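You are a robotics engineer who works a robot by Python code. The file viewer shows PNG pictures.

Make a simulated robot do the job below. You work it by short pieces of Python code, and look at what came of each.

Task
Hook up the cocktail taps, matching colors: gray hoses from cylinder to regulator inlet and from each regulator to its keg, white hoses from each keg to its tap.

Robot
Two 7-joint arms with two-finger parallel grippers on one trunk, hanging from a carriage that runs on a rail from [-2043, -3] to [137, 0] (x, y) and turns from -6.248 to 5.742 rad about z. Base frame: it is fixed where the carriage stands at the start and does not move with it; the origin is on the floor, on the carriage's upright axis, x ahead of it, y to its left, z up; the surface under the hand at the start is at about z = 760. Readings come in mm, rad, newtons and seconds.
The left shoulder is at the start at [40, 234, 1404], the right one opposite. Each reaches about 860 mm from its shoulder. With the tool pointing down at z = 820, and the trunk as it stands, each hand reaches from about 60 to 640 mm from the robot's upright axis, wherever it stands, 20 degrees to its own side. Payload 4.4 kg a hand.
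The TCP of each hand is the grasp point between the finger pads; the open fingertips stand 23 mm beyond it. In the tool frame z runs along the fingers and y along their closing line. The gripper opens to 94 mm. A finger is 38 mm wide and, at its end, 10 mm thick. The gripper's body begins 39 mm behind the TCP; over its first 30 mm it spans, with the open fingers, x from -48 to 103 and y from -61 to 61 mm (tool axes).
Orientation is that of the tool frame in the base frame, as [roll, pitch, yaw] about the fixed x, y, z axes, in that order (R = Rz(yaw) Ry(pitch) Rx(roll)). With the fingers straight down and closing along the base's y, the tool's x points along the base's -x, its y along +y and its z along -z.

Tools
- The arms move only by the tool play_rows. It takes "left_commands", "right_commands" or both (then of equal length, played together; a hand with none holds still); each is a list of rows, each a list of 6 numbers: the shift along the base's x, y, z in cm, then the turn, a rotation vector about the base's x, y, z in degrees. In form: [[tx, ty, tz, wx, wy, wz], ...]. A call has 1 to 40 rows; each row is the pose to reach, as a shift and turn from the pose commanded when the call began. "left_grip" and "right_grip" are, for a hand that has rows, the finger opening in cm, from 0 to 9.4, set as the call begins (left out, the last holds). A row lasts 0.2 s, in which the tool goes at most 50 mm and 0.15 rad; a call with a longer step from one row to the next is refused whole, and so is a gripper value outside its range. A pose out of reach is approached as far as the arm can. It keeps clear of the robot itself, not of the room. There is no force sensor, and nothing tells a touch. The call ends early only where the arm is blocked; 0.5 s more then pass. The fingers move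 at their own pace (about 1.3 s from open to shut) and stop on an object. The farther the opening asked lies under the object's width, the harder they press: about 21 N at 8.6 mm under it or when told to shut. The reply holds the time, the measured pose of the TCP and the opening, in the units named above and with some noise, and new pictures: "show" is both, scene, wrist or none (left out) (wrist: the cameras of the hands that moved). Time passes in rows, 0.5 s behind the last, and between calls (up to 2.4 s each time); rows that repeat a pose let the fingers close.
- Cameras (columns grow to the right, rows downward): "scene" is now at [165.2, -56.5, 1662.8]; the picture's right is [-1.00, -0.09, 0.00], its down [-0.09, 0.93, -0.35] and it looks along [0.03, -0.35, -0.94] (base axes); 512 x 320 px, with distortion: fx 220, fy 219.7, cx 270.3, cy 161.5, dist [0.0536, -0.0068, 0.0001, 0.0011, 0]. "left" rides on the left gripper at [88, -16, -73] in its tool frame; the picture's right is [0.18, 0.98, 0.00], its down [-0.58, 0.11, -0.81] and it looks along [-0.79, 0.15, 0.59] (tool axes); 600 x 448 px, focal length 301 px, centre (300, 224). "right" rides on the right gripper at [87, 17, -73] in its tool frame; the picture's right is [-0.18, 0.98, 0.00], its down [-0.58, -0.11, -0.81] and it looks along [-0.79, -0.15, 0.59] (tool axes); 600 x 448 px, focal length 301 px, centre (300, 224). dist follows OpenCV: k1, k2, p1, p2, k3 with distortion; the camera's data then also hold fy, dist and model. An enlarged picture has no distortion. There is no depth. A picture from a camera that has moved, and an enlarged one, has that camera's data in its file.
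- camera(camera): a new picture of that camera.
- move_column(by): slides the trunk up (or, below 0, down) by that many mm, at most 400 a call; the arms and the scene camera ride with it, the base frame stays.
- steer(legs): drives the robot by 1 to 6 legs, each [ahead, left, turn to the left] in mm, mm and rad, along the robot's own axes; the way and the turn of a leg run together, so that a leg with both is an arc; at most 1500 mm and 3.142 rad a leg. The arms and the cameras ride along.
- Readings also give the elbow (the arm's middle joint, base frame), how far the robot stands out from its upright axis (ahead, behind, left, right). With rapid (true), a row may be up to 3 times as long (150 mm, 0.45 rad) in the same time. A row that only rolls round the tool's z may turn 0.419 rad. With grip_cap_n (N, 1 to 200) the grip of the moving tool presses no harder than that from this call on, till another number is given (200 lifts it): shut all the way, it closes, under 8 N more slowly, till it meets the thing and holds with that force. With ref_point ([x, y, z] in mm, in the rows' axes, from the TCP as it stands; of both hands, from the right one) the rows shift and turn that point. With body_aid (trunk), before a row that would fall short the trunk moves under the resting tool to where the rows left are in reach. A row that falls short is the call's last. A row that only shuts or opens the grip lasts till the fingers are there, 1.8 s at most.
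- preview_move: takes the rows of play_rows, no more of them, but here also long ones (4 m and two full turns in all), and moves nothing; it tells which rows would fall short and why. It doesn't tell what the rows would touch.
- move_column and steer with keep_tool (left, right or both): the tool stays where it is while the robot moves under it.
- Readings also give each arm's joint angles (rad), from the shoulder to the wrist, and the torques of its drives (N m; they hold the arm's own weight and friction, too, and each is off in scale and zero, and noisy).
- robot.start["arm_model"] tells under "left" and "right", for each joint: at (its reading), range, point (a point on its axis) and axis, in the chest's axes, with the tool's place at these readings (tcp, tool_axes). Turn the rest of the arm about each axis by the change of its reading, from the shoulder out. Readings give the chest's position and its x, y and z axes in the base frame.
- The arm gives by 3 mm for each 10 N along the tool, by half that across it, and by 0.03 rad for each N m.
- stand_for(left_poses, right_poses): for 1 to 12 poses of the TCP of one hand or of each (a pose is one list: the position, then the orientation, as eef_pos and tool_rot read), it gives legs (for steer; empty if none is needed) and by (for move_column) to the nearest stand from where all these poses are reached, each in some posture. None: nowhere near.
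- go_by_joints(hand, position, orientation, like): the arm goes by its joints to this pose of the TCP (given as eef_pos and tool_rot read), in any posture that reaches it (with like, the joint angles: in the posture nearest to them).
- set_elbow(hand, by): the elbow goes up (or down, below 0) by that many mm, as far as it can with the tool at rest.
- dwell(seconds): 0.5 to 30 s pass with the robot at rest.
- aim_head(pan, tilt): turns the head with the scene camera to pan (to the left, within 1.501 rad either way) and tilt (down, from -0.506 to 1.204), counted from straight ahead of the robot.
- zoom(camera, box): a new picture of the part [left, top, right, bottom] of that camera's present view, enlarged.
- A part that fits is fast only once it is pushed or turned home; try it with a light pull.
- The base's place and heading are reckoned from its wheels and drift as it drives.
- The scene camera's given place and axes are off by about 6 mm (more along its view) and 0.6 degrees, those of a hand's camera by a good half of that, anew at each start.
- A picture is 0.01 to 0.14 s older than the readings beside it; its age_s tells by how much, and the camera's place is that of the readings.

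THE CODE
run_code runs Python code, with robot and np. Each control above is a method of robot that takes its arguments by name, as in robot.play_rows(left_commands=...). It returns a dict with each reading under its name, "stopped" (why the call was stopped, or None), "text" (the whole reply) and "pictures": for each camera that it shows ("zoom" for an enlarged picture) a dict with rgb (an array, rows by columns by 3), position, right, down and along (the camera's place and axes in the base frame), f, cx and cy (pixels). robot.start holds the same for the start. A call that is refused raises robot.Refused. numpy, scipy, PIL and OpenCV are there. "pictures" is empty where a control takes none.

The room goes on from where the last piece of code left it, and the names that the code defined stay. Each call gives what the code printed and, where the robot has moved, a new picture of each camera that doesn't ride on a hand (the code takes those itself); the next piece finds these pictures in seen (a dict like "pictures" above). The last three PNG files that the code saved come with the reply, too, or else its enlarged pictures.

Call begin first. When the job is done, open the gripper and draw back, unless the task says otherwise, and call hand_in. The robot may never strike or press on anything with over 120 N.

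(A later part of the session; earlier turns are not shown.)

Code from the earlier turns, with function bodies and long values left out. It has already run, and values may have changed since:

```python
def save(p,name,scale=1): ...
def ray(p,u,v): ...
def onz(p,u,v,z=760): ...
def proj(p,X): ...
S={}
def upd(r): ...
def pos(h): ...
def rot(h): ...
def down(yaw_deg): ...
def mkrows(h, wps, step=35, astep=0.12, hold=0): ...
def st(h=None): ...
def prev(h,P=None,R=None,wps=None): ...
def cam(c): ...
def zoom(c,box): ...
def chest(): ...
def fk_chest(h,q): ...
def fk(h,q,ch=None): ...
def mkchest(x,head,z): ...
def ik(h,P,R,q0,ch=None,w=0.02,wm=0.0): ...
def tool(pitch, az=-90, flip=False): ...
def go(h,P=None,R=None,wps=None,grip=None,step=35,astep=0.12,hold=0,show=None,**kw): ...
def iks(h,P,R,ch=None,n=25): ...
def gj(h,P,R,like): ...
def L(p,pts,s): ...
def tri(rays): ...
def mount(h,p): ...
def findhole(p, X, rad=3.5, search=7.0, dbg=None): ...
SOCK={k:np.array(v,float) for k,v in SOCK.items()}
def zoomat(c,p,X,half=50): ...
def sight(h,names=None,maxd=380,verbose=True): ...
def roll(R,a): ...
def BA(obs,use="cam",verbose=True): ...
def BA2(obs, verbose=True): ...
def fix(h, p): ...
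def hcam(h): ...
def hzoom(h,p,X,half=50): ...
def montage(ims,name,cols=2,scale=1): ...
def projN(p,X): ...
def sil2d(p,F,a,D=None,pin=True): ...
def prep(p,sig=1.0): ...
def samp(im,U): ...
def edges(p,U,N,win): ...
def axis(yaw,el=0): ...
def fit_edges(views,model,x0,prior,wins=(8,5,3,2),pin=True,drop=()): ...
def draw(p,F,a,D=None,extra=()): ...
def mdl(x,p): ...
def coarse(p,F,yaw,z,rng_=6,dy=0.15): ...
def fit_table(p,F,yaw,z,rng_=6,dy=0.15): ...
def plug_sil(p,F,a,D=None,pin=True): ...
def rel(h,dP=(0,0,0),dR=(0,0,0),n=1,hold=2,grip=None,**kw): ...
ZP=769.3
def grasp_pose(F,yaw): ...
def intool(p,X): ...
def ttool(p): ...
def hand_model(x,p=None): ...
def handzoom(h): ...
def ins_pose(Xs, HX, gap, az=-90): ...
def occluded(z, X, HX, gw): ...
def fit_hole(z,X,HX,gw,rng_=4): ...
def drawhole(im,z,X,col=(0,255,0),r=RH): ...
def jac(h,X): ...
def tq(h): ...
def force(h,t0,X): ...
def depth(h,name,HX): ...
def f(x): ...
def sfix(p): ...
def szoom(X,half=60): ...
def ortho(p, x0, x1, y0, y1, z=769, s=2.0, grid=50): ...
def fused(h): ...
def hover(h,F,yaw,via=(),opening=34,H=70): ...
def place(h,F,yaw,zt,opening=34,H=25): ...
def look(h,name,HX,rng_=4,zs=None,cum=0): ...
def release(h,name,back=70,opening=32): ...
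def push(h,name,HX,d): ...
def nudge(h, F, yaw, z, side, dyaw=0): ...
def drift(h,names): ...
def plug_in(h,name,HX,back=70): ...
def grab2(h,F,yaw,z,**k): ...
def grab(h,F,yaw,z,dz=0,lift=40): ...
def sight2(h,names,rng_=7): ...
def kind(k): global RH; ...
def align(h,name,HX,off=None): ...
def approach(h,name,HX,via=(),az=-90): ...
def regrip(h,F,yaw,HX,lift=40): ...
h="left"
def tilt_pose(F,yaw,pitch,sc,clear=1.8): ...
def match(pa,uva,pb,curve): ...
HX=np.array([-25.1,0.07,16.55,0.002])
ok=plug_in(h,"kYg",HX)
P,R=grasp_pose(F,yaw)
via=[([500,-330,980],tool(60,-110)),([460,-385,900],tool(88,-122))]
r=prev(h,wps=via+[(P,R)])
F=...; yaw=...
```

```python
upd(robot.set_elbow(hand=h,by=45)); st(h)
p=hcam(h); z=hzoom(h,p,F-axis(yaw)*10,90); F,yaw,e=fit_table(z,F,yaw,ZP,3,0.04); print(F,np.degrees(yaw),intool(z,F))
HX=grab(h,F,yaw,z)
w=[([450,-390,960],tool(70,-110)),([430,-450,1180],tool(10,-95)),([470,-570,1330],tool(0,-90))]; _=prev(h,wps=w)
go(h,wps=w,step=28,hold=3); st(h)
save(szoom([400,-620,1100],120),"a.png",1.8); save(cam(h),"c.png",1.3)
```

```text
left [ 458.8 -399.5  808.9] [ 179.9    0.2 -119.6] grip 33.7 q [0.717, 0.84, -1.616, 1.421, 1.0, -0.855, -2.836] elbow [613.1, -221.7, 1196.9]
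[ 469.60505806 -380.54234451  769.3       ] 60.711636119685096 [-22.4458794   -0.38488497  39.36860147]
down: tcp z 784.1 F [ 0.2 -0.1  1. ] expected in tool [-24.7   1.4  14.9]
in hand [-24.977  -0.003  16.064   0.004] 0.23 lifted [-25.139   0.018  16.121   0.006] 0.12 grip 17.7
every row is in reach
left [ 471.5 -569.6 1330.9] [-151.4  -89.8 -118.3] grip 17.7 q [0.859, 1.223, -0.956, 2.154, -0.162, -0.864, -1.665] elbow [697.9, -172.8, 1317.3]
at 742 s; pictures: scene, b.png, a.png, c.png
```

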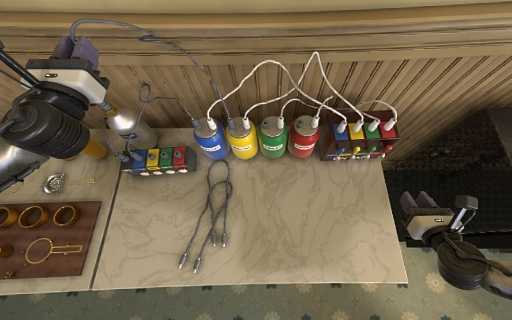

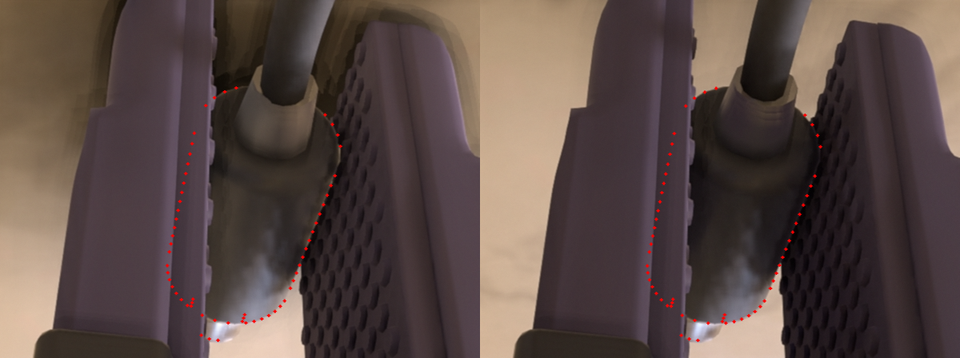

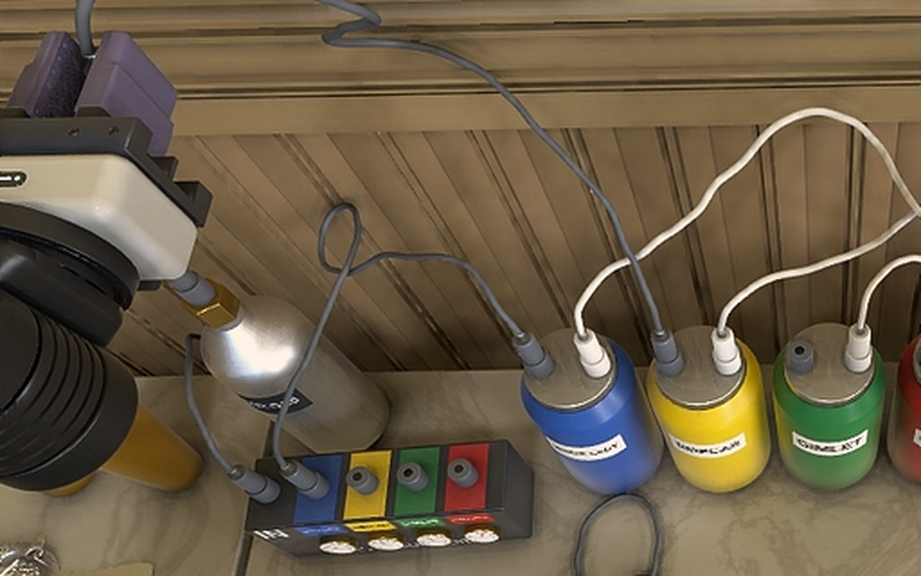

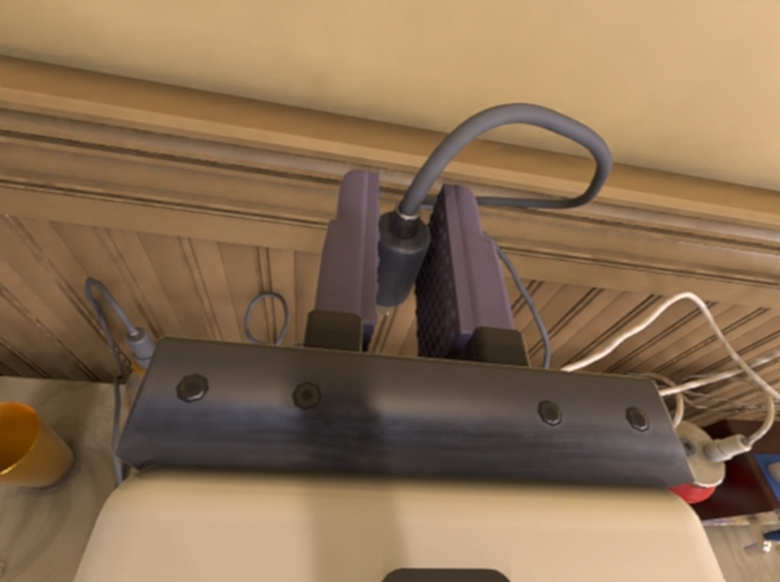

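```python
HX=np.array([-24.9,0.0,15.9,0.004])
go(h,wps=[([510,-600,1200],tool(0)),([555,-555,1060],tool(0))],step=22,hold=1)
d,z=approach(h,"rY",HX,via=[([580,-540,990],tool(0))]); st(h)
save(szoom([450,-620,1020],110),"a.png",1.8)
```

```text
rY hole-map [-0.85 -0.4   0.  ] score 0.47 vis 0.52 hole-tip [ -4.42  -0.86 -15.06] axis [-0.003 -0.003 -1.   ]
left [ 582.7 -544.3  924.3] [124.8 -89.8 -34.6] grip 17.7 q [0.351, 0.84, -1.049, 1.101, -1.707, -0.771, -0.272] elbow [613.8, -150.9, 1157.3]
at 747 s; pictures: scene, d.png, a.png
```

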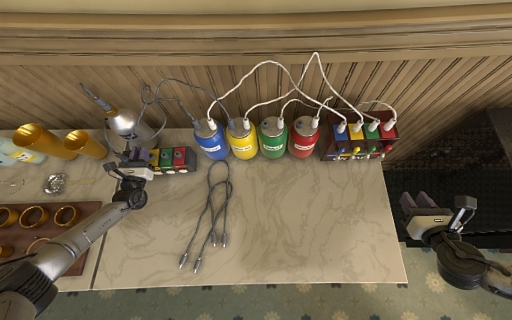

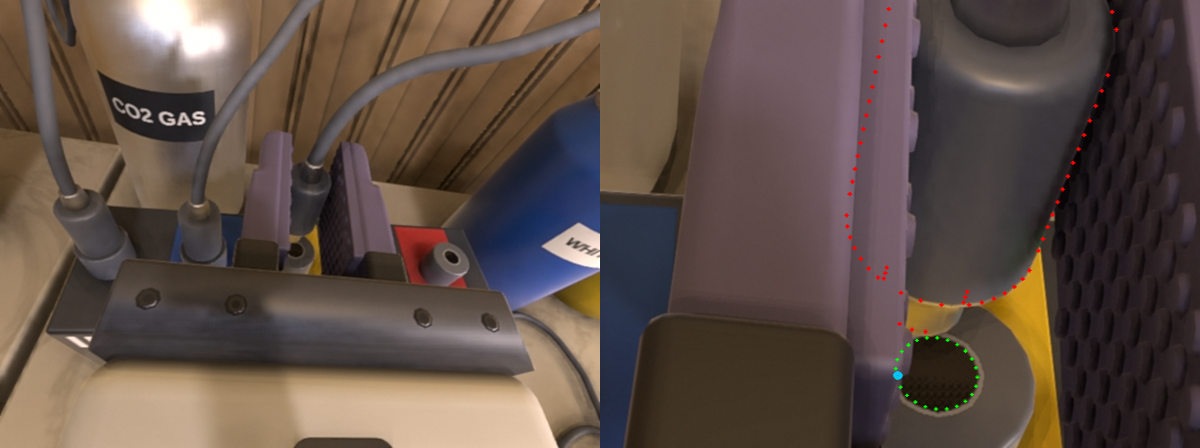

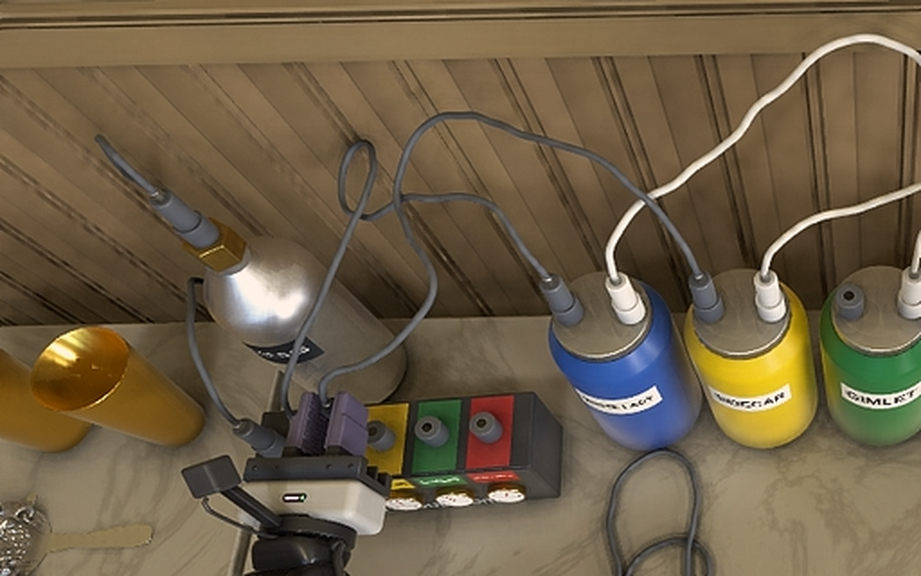

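```python
ok=plug_in(h,"rY",HX)
if ok:
    go(h,wps=[([570,-400,960],tool(10,-90)),([640,-270,1100],tool(30))],hold=1)
    z=szoom([340,-360,769],75); save({"rgb":ortho(z,200,500,-600,-130,s=2.2)},"d.png")
```

```text
rY hole-map [-0.85 -0.4   0.  ] score 0.47 vis 0.52 hole-tip [ -4.42  -0.86 -15.06] axis [-0.003 -0.003 -1.   ]
rY hole-map [-0.75 -0.55  0.  ] score 0.46 vis 0.52 hole-tip [-5.58 -0.1  -7.48] axis [ 0.005 -0.003 -1.   ]
rY hole-map [-0.5 -0.2  0. ] score 0.42 vis 0.35 hole-tip [-2.03  0.1  -6.32] axis [ 0.005 -0.003 -1.   ]
rY hole-map [-0.5  -1.05  0.  ] score 0.40 vis 0.27 hole-tip [-1.21 -0.77 -4.1 ] axis [ 0.004 -0.002 -1.   ]
depth:force 1.4:-0 3.4:1 5.3:3 8.3:4 9.2:6 10.8:11 12.6:10 14.8:9 14.9:11 15.6:14 15.1:16 last F [-3.9  1.8 16.2]
pull 15.1:9 15.3:-0 15.2:-5 held
at 763 s; pictures: scene, b.png, c.png, d.png
```

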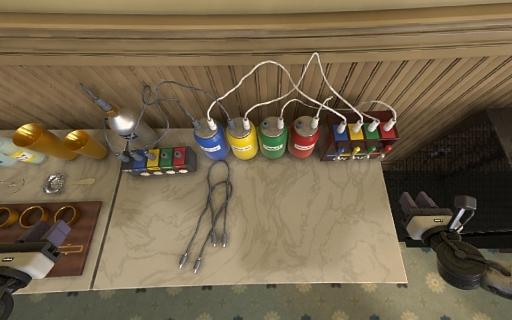

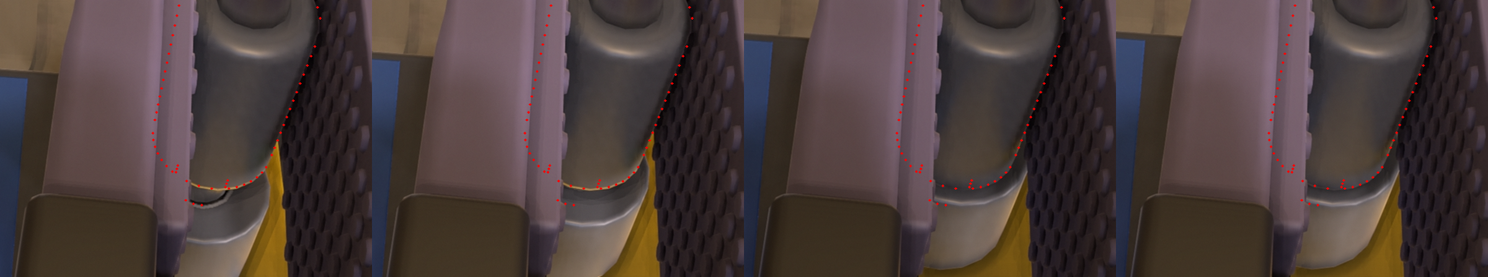

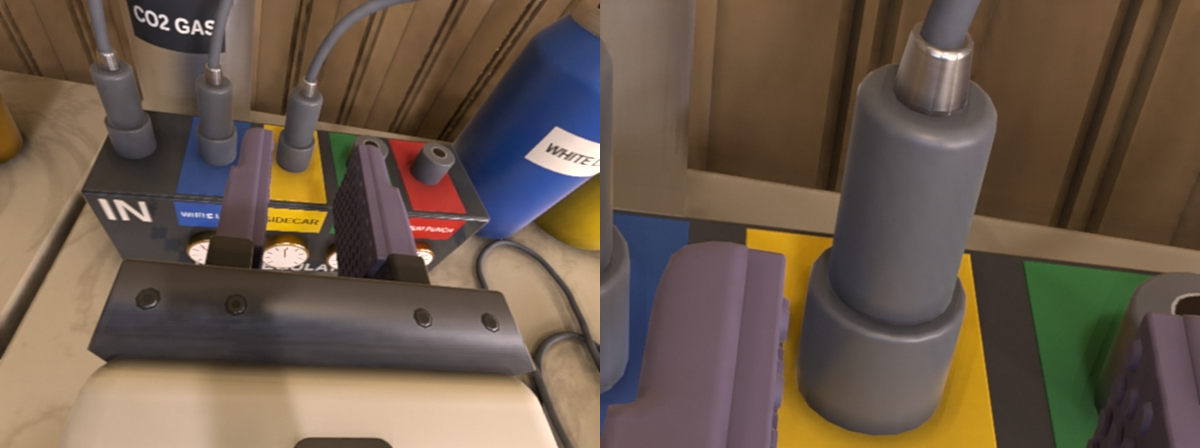

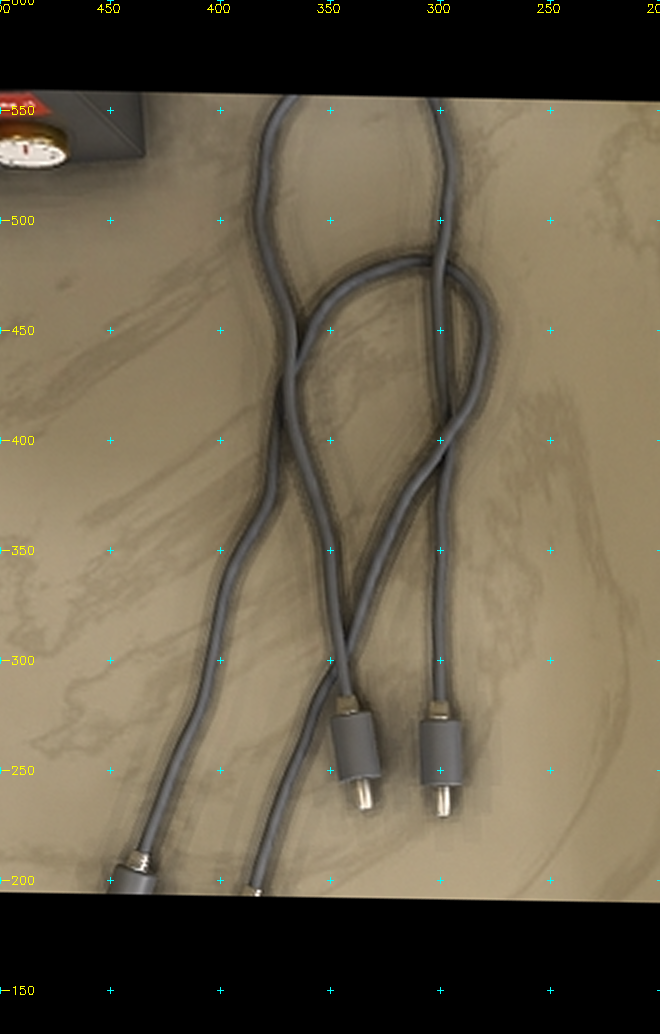

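```python
GX=20.0
F,yaw,z=hover(h,[336,-247],np.radians(98),via=[([450,-280,1000],tool(60,-85)),([345,-270,900],tool(88,-82))],opening=25); st(h)
```

```text
plug [ 337.9 -247.   769.3] yaw 104.2 e 0.59 in tool [-19.6   0.5  37.7] | free [ 338.76 -249.89  771.72    1.84   -0.05]
left [ 341.6 -265.9  807.5] [179.9  -0.1 -80.4] grip 24.6 q [0.08, 0.709, -1.014, 1.787, 0.449, -1.229, -2.009] elbow [575.1, -82.6, 1105.5]
at 768 s; pictures: scene, a.png
```

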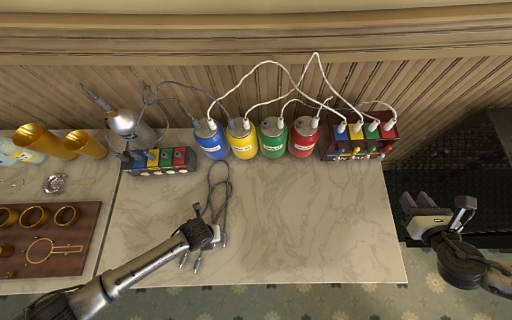

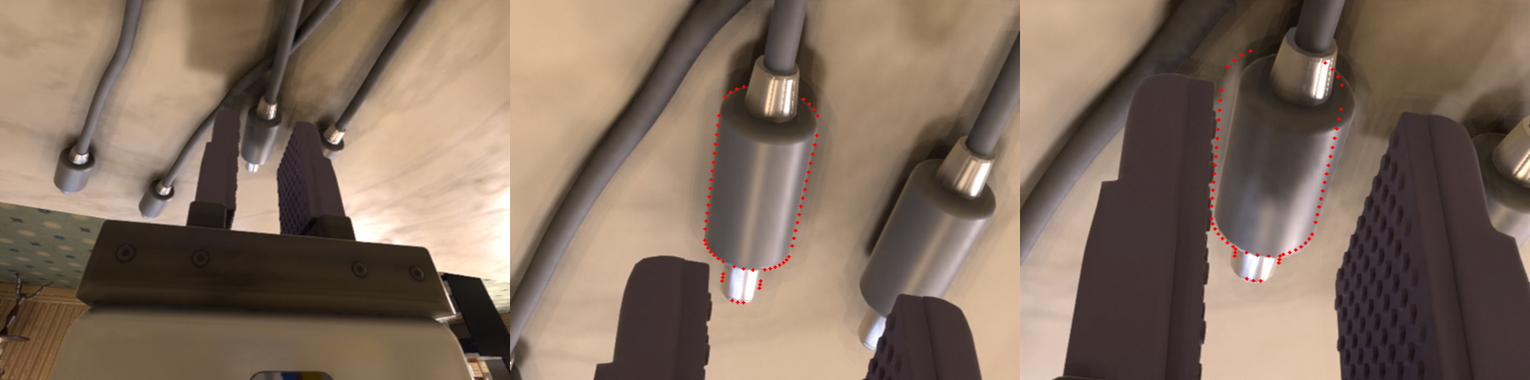

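```python
HX=grab(h,np.array([337.5,-247,ZP]),np.radians(99.5),z,dz=4.6,lift=60)
assert S[h+"_grip_width"]>15
place(h,[510,-275],np.radians(66),790.3,opening=30,H=55)
GX=24.0
go(h,wps=[([500,-270,950],tool(75,-105)),([640,-270,1100],tool(30))],hold=1)
z=szoom([380,-340,769],100); save({"rgb":ortho(z,130,630,-600,-130,s=2.0)},"d.png")
```

```text
down: tcp z 788.4 F [-0.2  0.5  0.6] expected in tool [-20.9  -1.4  19.1]
in hand [-21.451  -0.081  20.407   0.003] 0.13 lifted [-21.711  -0.08   20.52    0.004] 0.05 grip 17.8
at 782 s; pictures: scene, b.png, d.png
```

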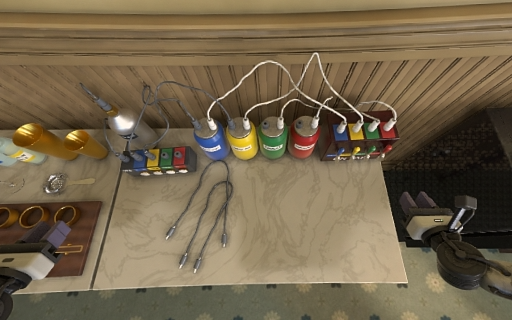

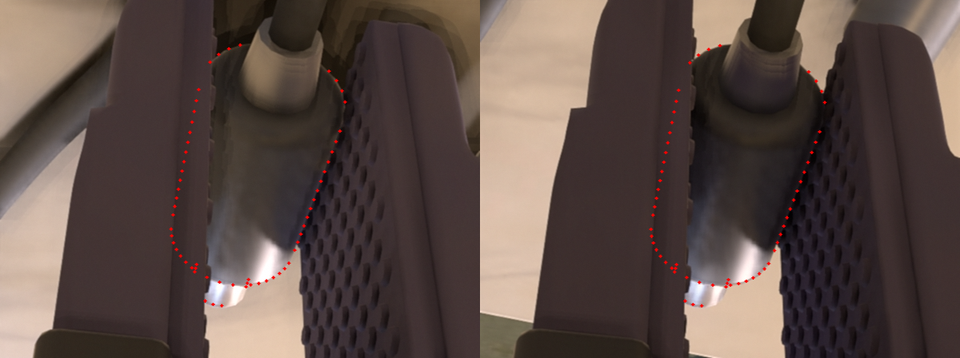

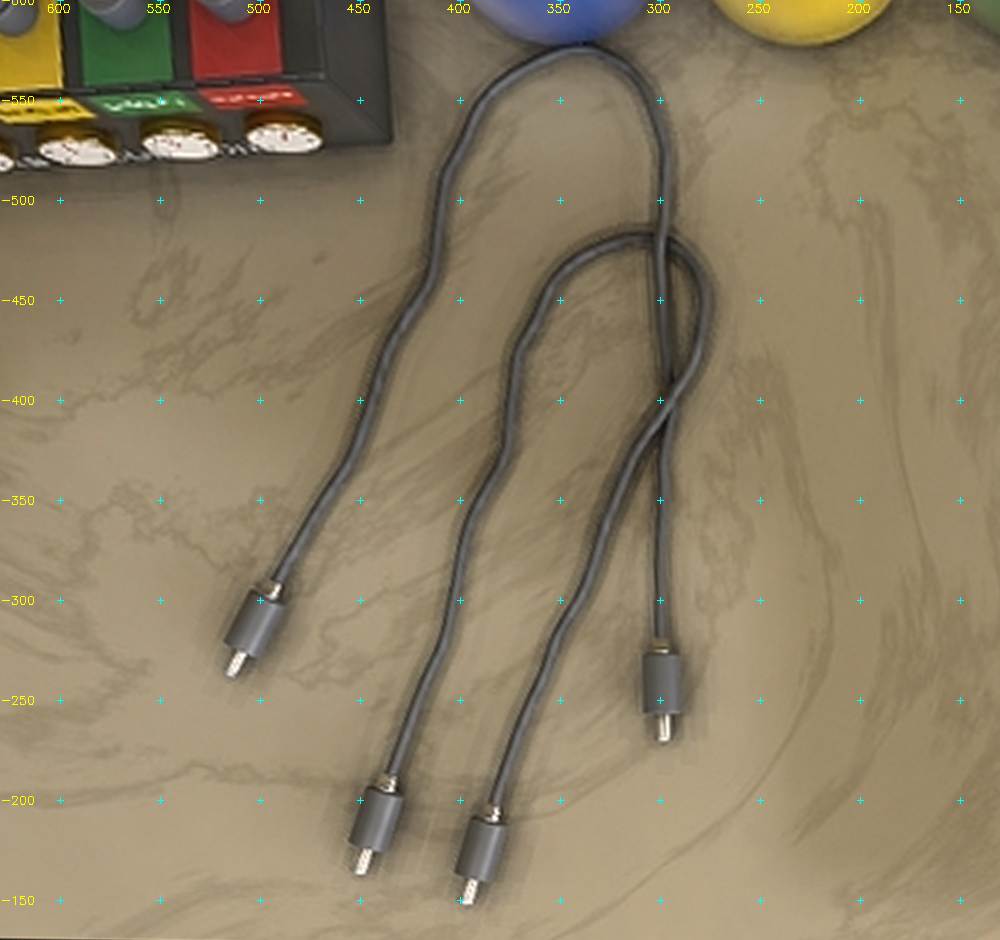

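```python
F,yaw,z=hover(h,[393,-161],np.radians(76),via=[([480,-230,1000],tool(60,-95)),([395,-190,900],tool(88,-104))],opening=34); st(h)
assert abs(intool(z,F)[1])<3
HX=grab(h,F,yaw,z,lift=75)
assert S[h+"_grip_width"]>15
P,R=grasp_pose(np.array([290,-150,ZP]),np.radians(92)); go(h,P+[0,0,75],R,step=25)
place(h,[170,-180],np.radians(108),786.0,opening=30,H=60); st(h)
go(h,wps=[([260,-240,950],tool(75,-85)),([640,-270,1100],tool(30))],hold=1)
z=szoom([340,-340,769],105); save({"rgb":ortho(z,100,600,-600,-130,s=2.0)},"d.png")
```

```text
plug [ 395.9 -160.4  769.3] yaw 74.5 e 0.55 in tool [-25.2   0.8  38.3] | free [ 396.05 -159.06  767.86    1.3    -0.01]
left [ 389.  -185.5  807.2] [-179.9    0.2 -105.6] grip 33.8 q [0.098, 0.92, -1.279, 1.901, 0.379, -1.056, -2.213] elbow [635.9, -77.7, 1156.4]
down: tcp z 783.8 F [0.4 0.3 1.6] expected in tool [-24.1   0.9  14.6]
in hand [-25.492   0.059  16.294  -0.   ] 0.13 lifted [-25.694   0.055  16.25   -0.002] 0.20 grip 17.7
left [ 179.5 -203.9  817.2] [179.9   0.1 -72.2] grip 29.8 q [0.054, 0.394, -1.164, 1.792, 0.206, -1.449, -1.66] elbow [471.4, -74.4, 1046.0]
at 802 s; pictures: scene, a.png, b.png, d.png
```

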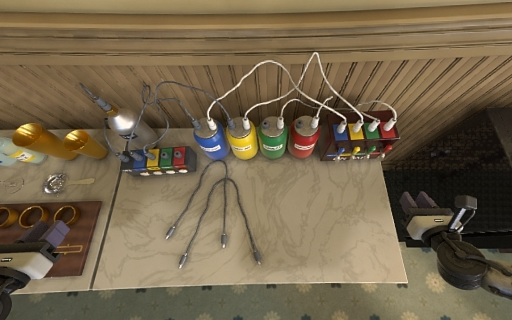

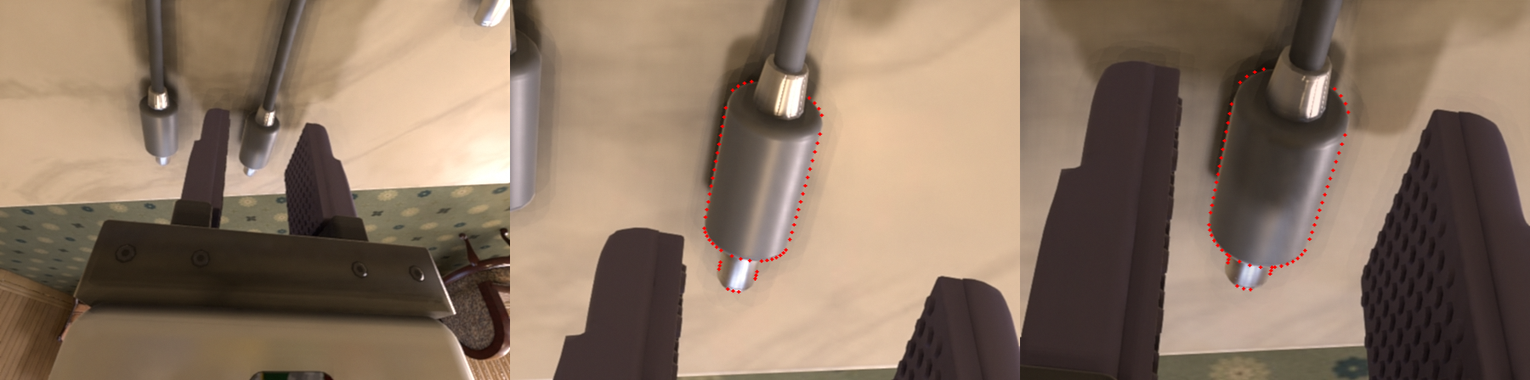

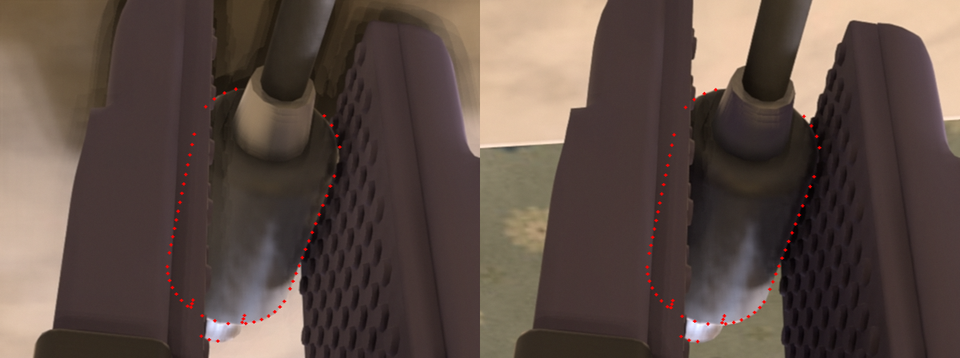

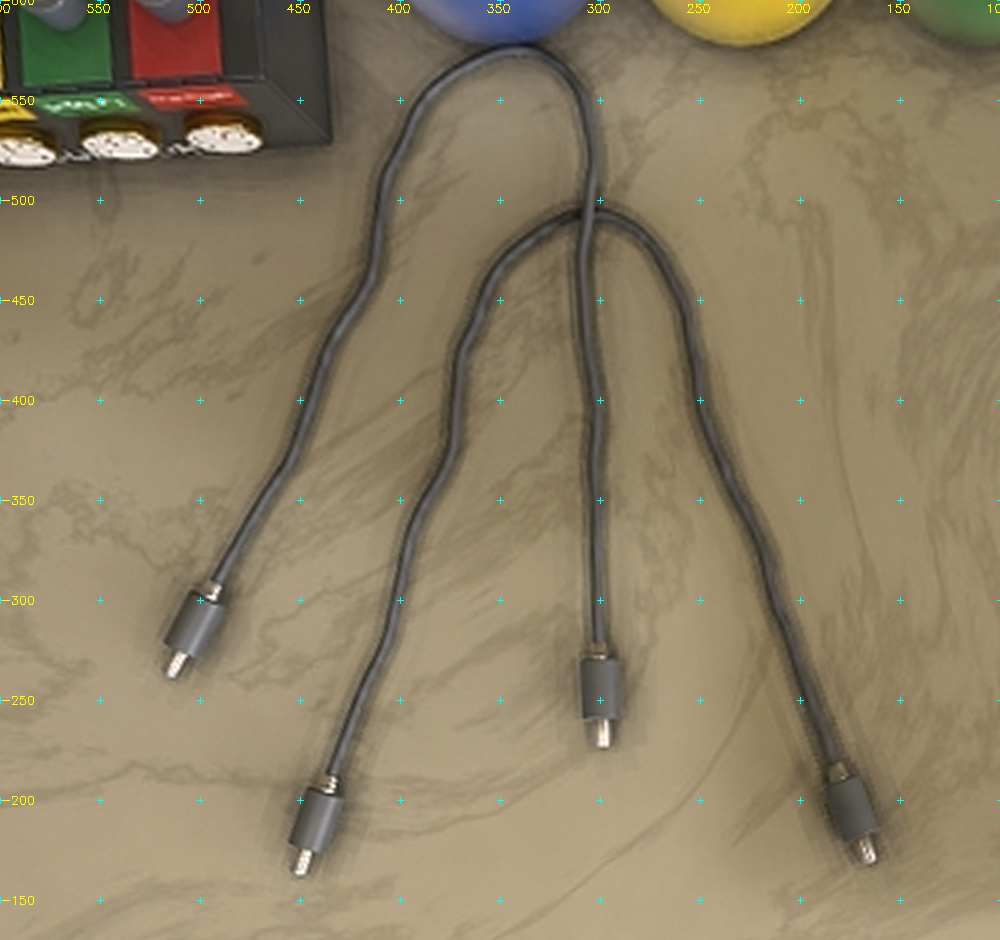

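```python
F,yaw,z=hover(h,[508,-275],np.radians(65),via=[([530,-280,1000],tool(60,-105)),([500,-290,900],tool(88,-115))],opening=34); st(h)
assert abs(intool(z,F)[1])<3
HX=grab(h,F,yaw,z)
w=[([520,-290,940],tool(70,-112)),([560,-400,980],tool(0,-108)),([545,-470,975],tool(0,-104))]; _=prev(h,wps=w)
go(h,wps=w,step=25,hold=3); st(h)
save(szoom([440,-480,900],90),"a.png",1.8); save(cam(h),"c.png",1.3)
```

```text
plug [ 511.1 -275.1  769.3] yaw 63.5 e 0.52 in tool [-24.6   0.6  38.5] | free [ 511.81 -272.79  767.1     1.11    0.01]
left [ 500.8 -297.6  808.1] [ 180.    -0.1 -116.5] grip 33.6 q [0.091, 0.958, -0.932, 1.642, 0.738, -0.979, -2.918] elbow [645.3, -85.3, 1170.3]
down: tcp z 784.7 F [ 0.2 -0.4 -1.1] expected in tool [-24.4  -2.4  15.4]
in hand [-26.219   0.014  16.185   0.007] 0.31 lifted [-26.445   0.036  16.258   0.009] 0.11 grip 17.3
every row is in reach
left [ 544.7 -469.5  975.3] [-95.6 -89.8 171.7] grip 17.3 q [-0.213, 0.518, 0.061, 1.506, -0.415, 0.396, -2.232] elbow [543.2, -2.7, 1076.6]
at 816 s; pictures: scene, b.png, a.png, c.png
```

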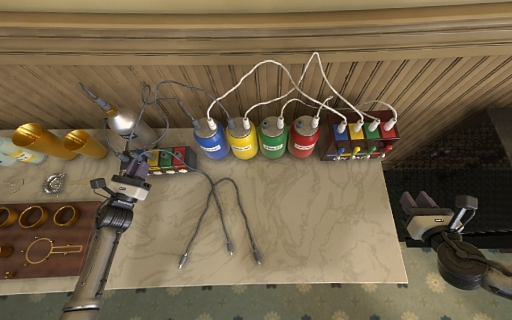

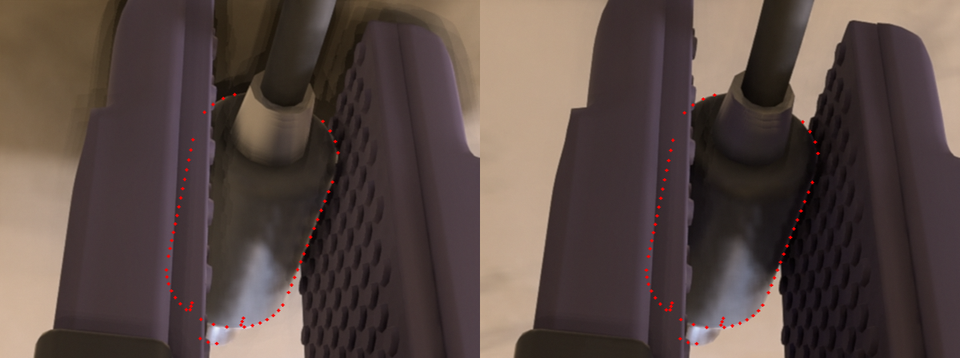

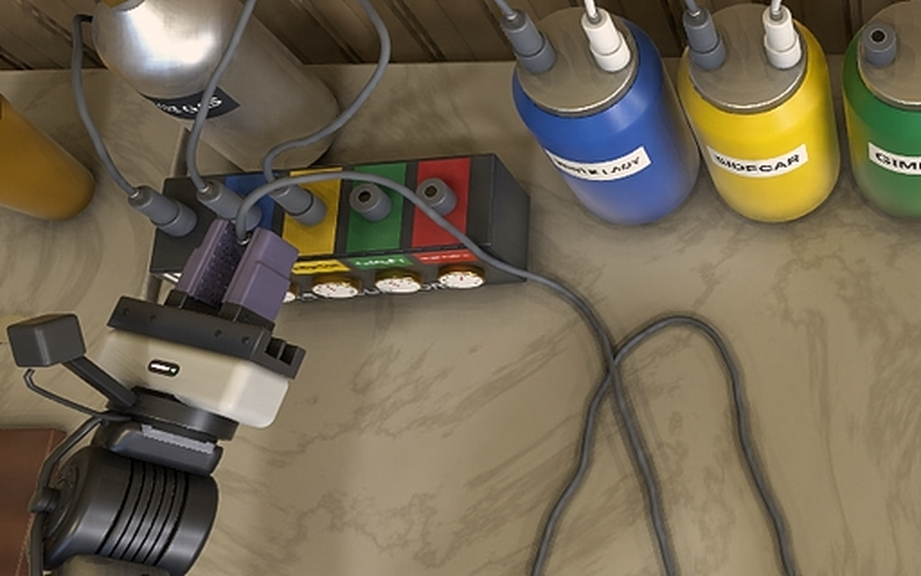

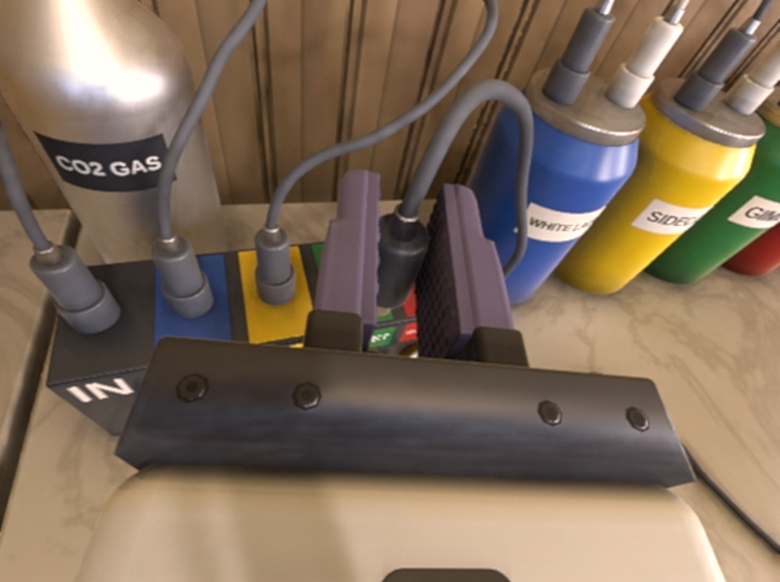

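```python
HX=np.array([-26.0,0.0,15.95,0.006])
d,z=approach(h,"rG",HX,via=[([538,-510,955],tool(0,-100))],az=-100); st(h)
```

```text
rG hole-map [-0.95 -1.05  0.  ] score 0.37 vis 0.58 hole-tip [ -5.88   2.08 -14.32] axis [ 0.001 -0.002 -1.   ]
left [ 537.5 -551.2  924.7] [-155.1  -89.7 -124.8] grip 17.3 q [0.079, 0.389, 0.017, 1.107, -0.44, 0.489, -2.356] elbow [498.1, -101.9, 1062.4]
at 818 s; pictures: scene, d.png
```

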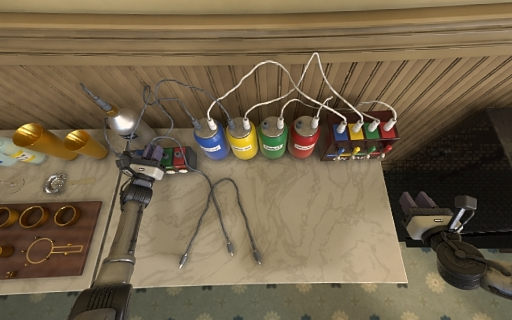

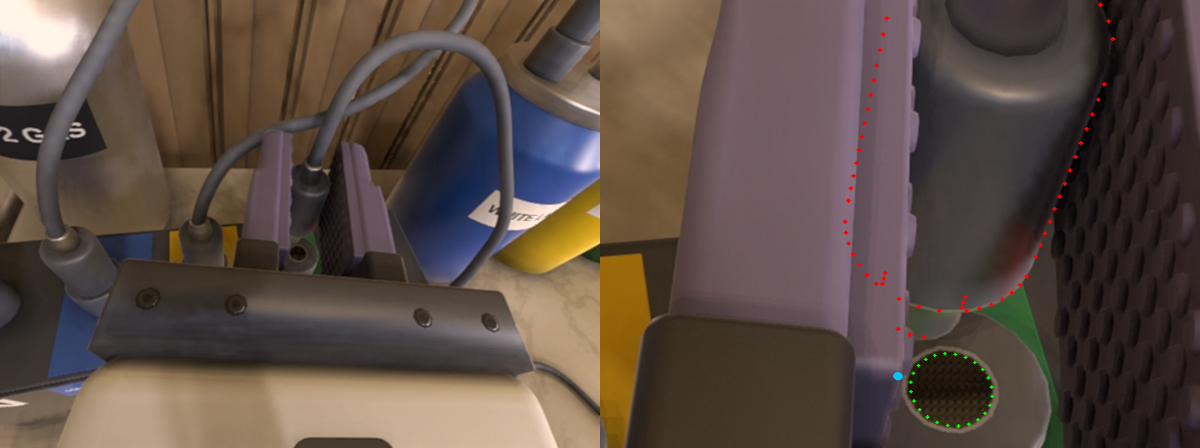

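```python
HX[1]=-0.15
ok=plug_in(h,"rG",HX)
if ok:
    go(h,wps=[([560,-400,980],tool(10,-95)),([640,-270,1100],tool(30))],hold=1); st(h)
    z=szoom([320,-340,769],105); save({"rgb":ortho(z,80,580,-600,-130,s=2.0)},"d.png")
```

```text
rG hole-map [-0.95 -1.05  0.  ] score 0.37 vis 0.58 hole-tip [ -6.03   2.11 -14.32] axis [ 0.001 -0.002 -1.   ]
rG hole-map [-1.05 -1.3   0.  ] score 0.47 vis 0.52 hole-tip [-6.25  0.96 -7.31] axis [ 0.001 -0.001 -1.   ]
rG hole-map [-0.25 -0.95  0.  ] score 0.42 vis 0.29 hole-tip [-2.13 -0.43 -5.76] axis [ 0.002 -0.001 -1.   ]
rG hole-map [-0.85 -0.8   0.  ] score 0.22 vis 0.21 hole-tip [-0.12 -0.41 -4.38] axis [ 0.002 -0.003 -1.   ]
depth:force 2.1:0 3.1:1 4.7:4 8.0:3 8.5:7 10.5:11 13.0:10 14.1:10 14.7:11 15.0:11 14.9:18 last F [-2.2  3.3 17.6]
pull 14.9:6 15.3:1 15.2:-3 14.8:-6 held
!! off target [ 0.5  3.1 -3.1] 
left [ 640.5 -266.9 1096.9] [-180.   -59.8  -90.2] grip 32.6 q [-1.168, 0.756, 0.696, 2.208, 0.84, -0.267, -2.997] elbow [627.6, 181.5, 1278.1]
at 835 s; pictures: scene, b.png, c.png, d.png
```

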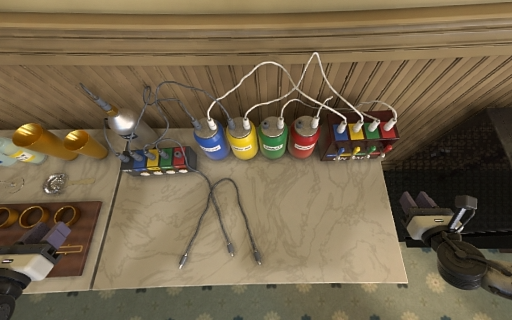

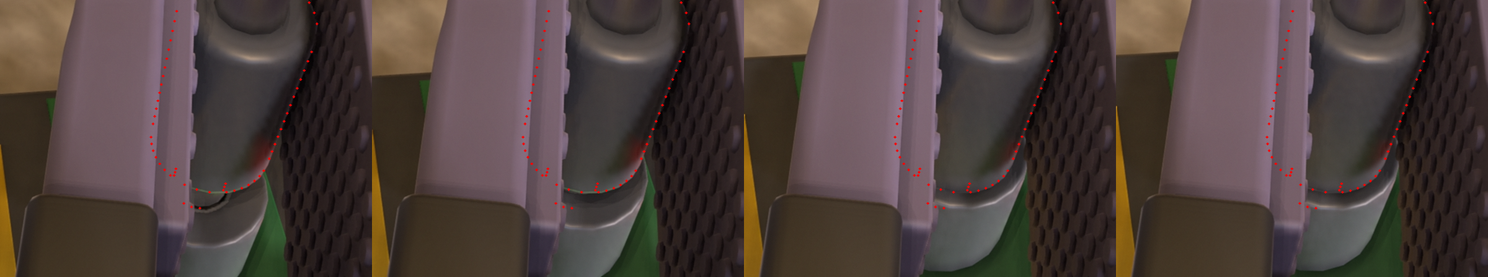

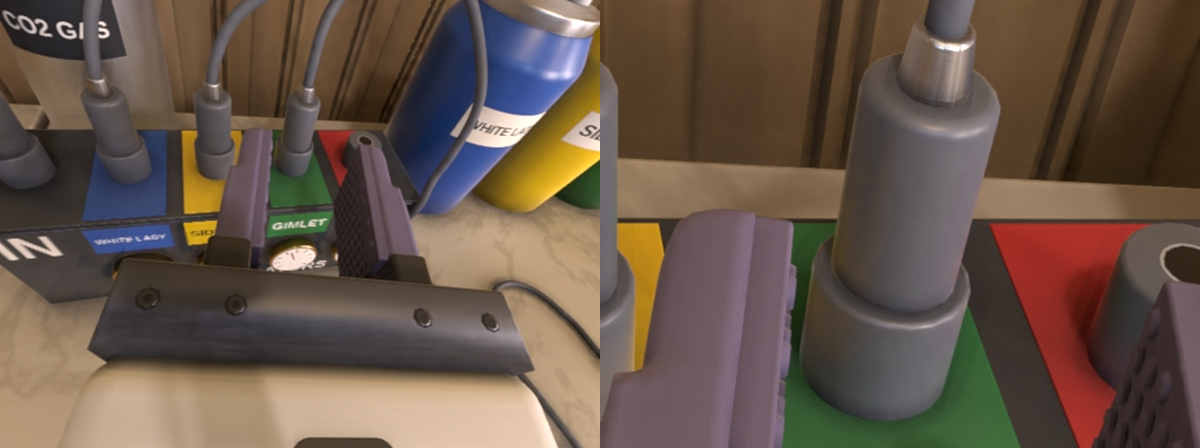

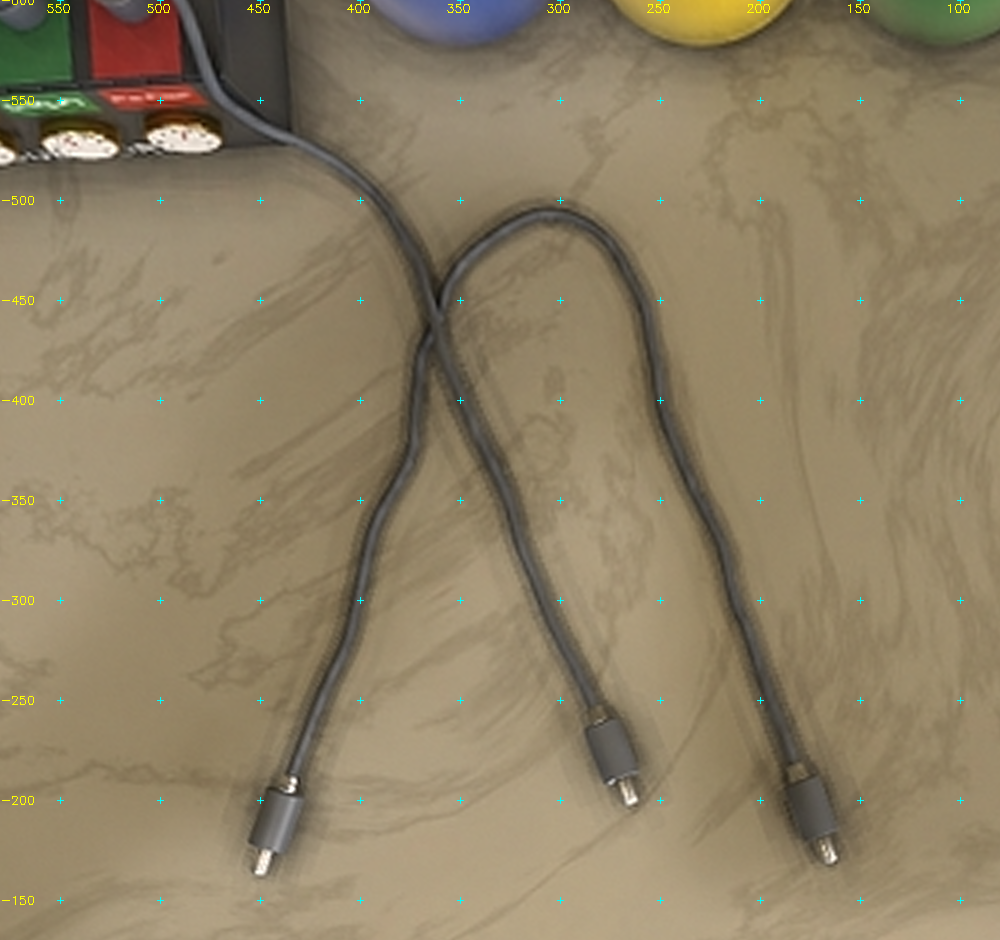

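```python
gj(h,[400,-300,1020],tool(70,-80),[0.6,1.1,-1.6,2.2,0.1,-1.0,-1.6]); st(h)
F,yaw,z=hover(h,[268,-211],np.radians(112),via=[([290,-240,900],tool(88,-68))],opening=34); st(h)
assert abs(intool(z,F)[1])<3
HX=grab(h,F,yaw,z)
w=[([320,-290,960],tool(70,-75)),([380,-430,1150],tool(10,-85)),([350,-540,1290],tool(0,-90))]; _=prev(h,wps=w)
go(h,wps=w,step=28,hold=3); st(h)
save(szoom([380,-600,1050],120),"a.png",1.8); save(cam(h),"c.png",1.3)
```

```text
left [ 399.5 -299.7 1019.8] [179.7 -20.1 -79.9] grip 32.6 q [0.812, 1.176, -1.682, 2.412, 0.38, -1.3, -1.478] elbow [688.3, -170.0, 1284.0]
plug [ 269.8 -210.6  769.3] yaw 111.1 e 0.47 in tool [-25.   -1.   41.1] | free [ 268.   -207.09  766.25    1.94    0.07]
left [ 277.8 -234.6  809.4] [179.9   0.3 -69.6] grip 33.7 q [0.559, 0.667, -1.751, 1.831, 0.496, -1.134, -1.272] elbow [557.2, -202.9, 1135.7]
down: tcp z 784.5 F [ 0.3 -0.5  1. ] expected in tool [-24.4   0.7  15.1]
in hand [-25.103  -0.114  15.929  -0.001] 0.22 lifted [-25.345  -0.066  16.053   0.   ] 0.12 grip 17.5
every row is in reach
left [ 347.4 -538.6 1290. ] [140.8 -89.7 -50.5] grip 17.5 q [1.255, 0.998, -1.585, 2.274, -0.335, -1.309, -1.464] elbow [650.2, -260.9, 1328.8]
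at 853 s; pictures: scene, b.png, a.png, c.png
```

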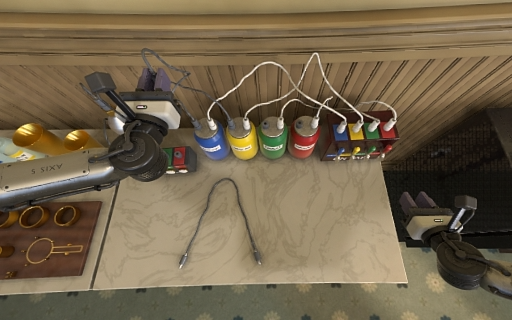

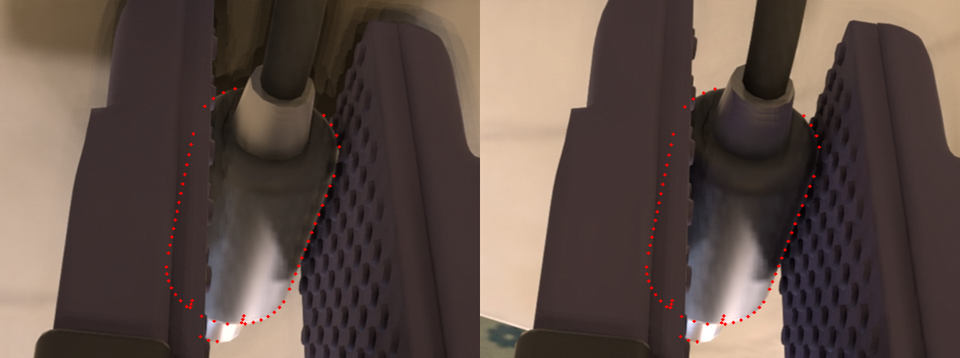

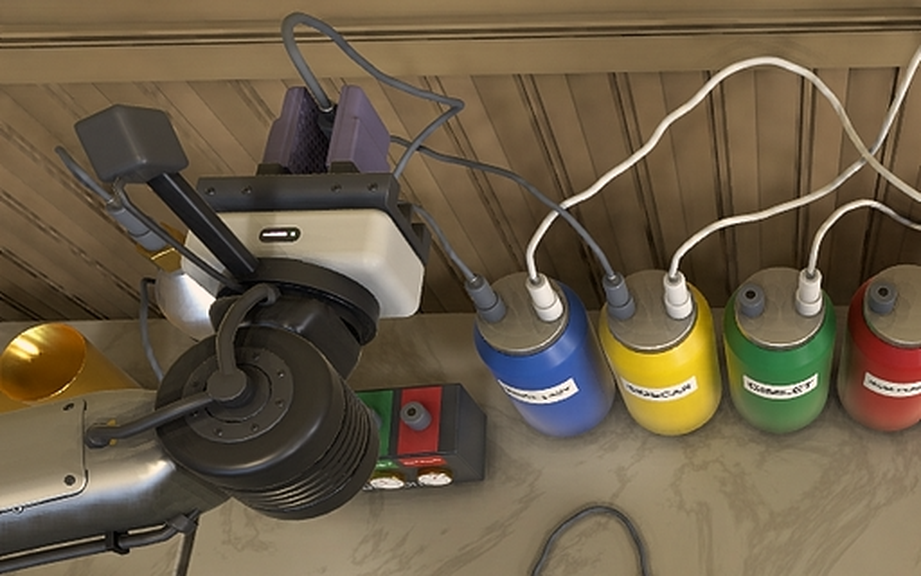

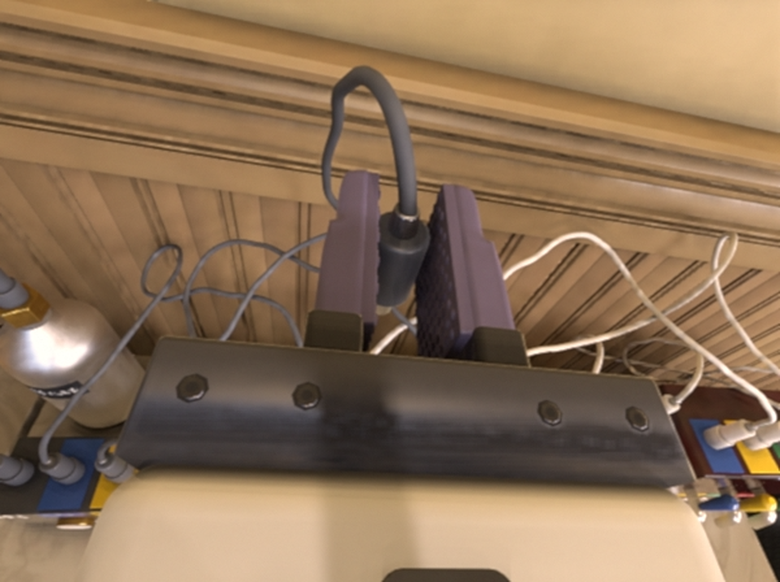

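```python
HX=np.array([-25.0,-0.15,15.8,0.0])
P,R=ins_pose(SOCK["kGg"],HX,12); w=[([230,-550,1200],tool(0)),([145,-560,1080],tool(0))]
r=prev(h,wps=w+[(P+[0,0,22],R),(P-[0,0,38],R)])
go(h,wps=w,step=22,hold=1)
if "every row" in r["text"]:
    d,z=approach(h,"kGg",HX,via=[([142,-580,1045],tool(0))]); st(h)
save(szoom([330,-600,1020],120),"a.png",1.8)
```

```text
every row is in reach
kGg hole-map [0.2  0.25 0.  ] score 0.44 vis 0.54 hole-tip [ -5.35  -0.33 -12.58] axis [ 0.001 -0.003 -1.   ]
left [ 141.1 -619.4 1021.2] [-36.2 -89.8 126.5] grip 17.5 q [0.92, 0.215, -1.728, 1.251, -0.714, -1.265, -1.11] elbow [404.3, -333.9, 1174.9]
at 859 s; pictures: scene, d.png, a.png
```

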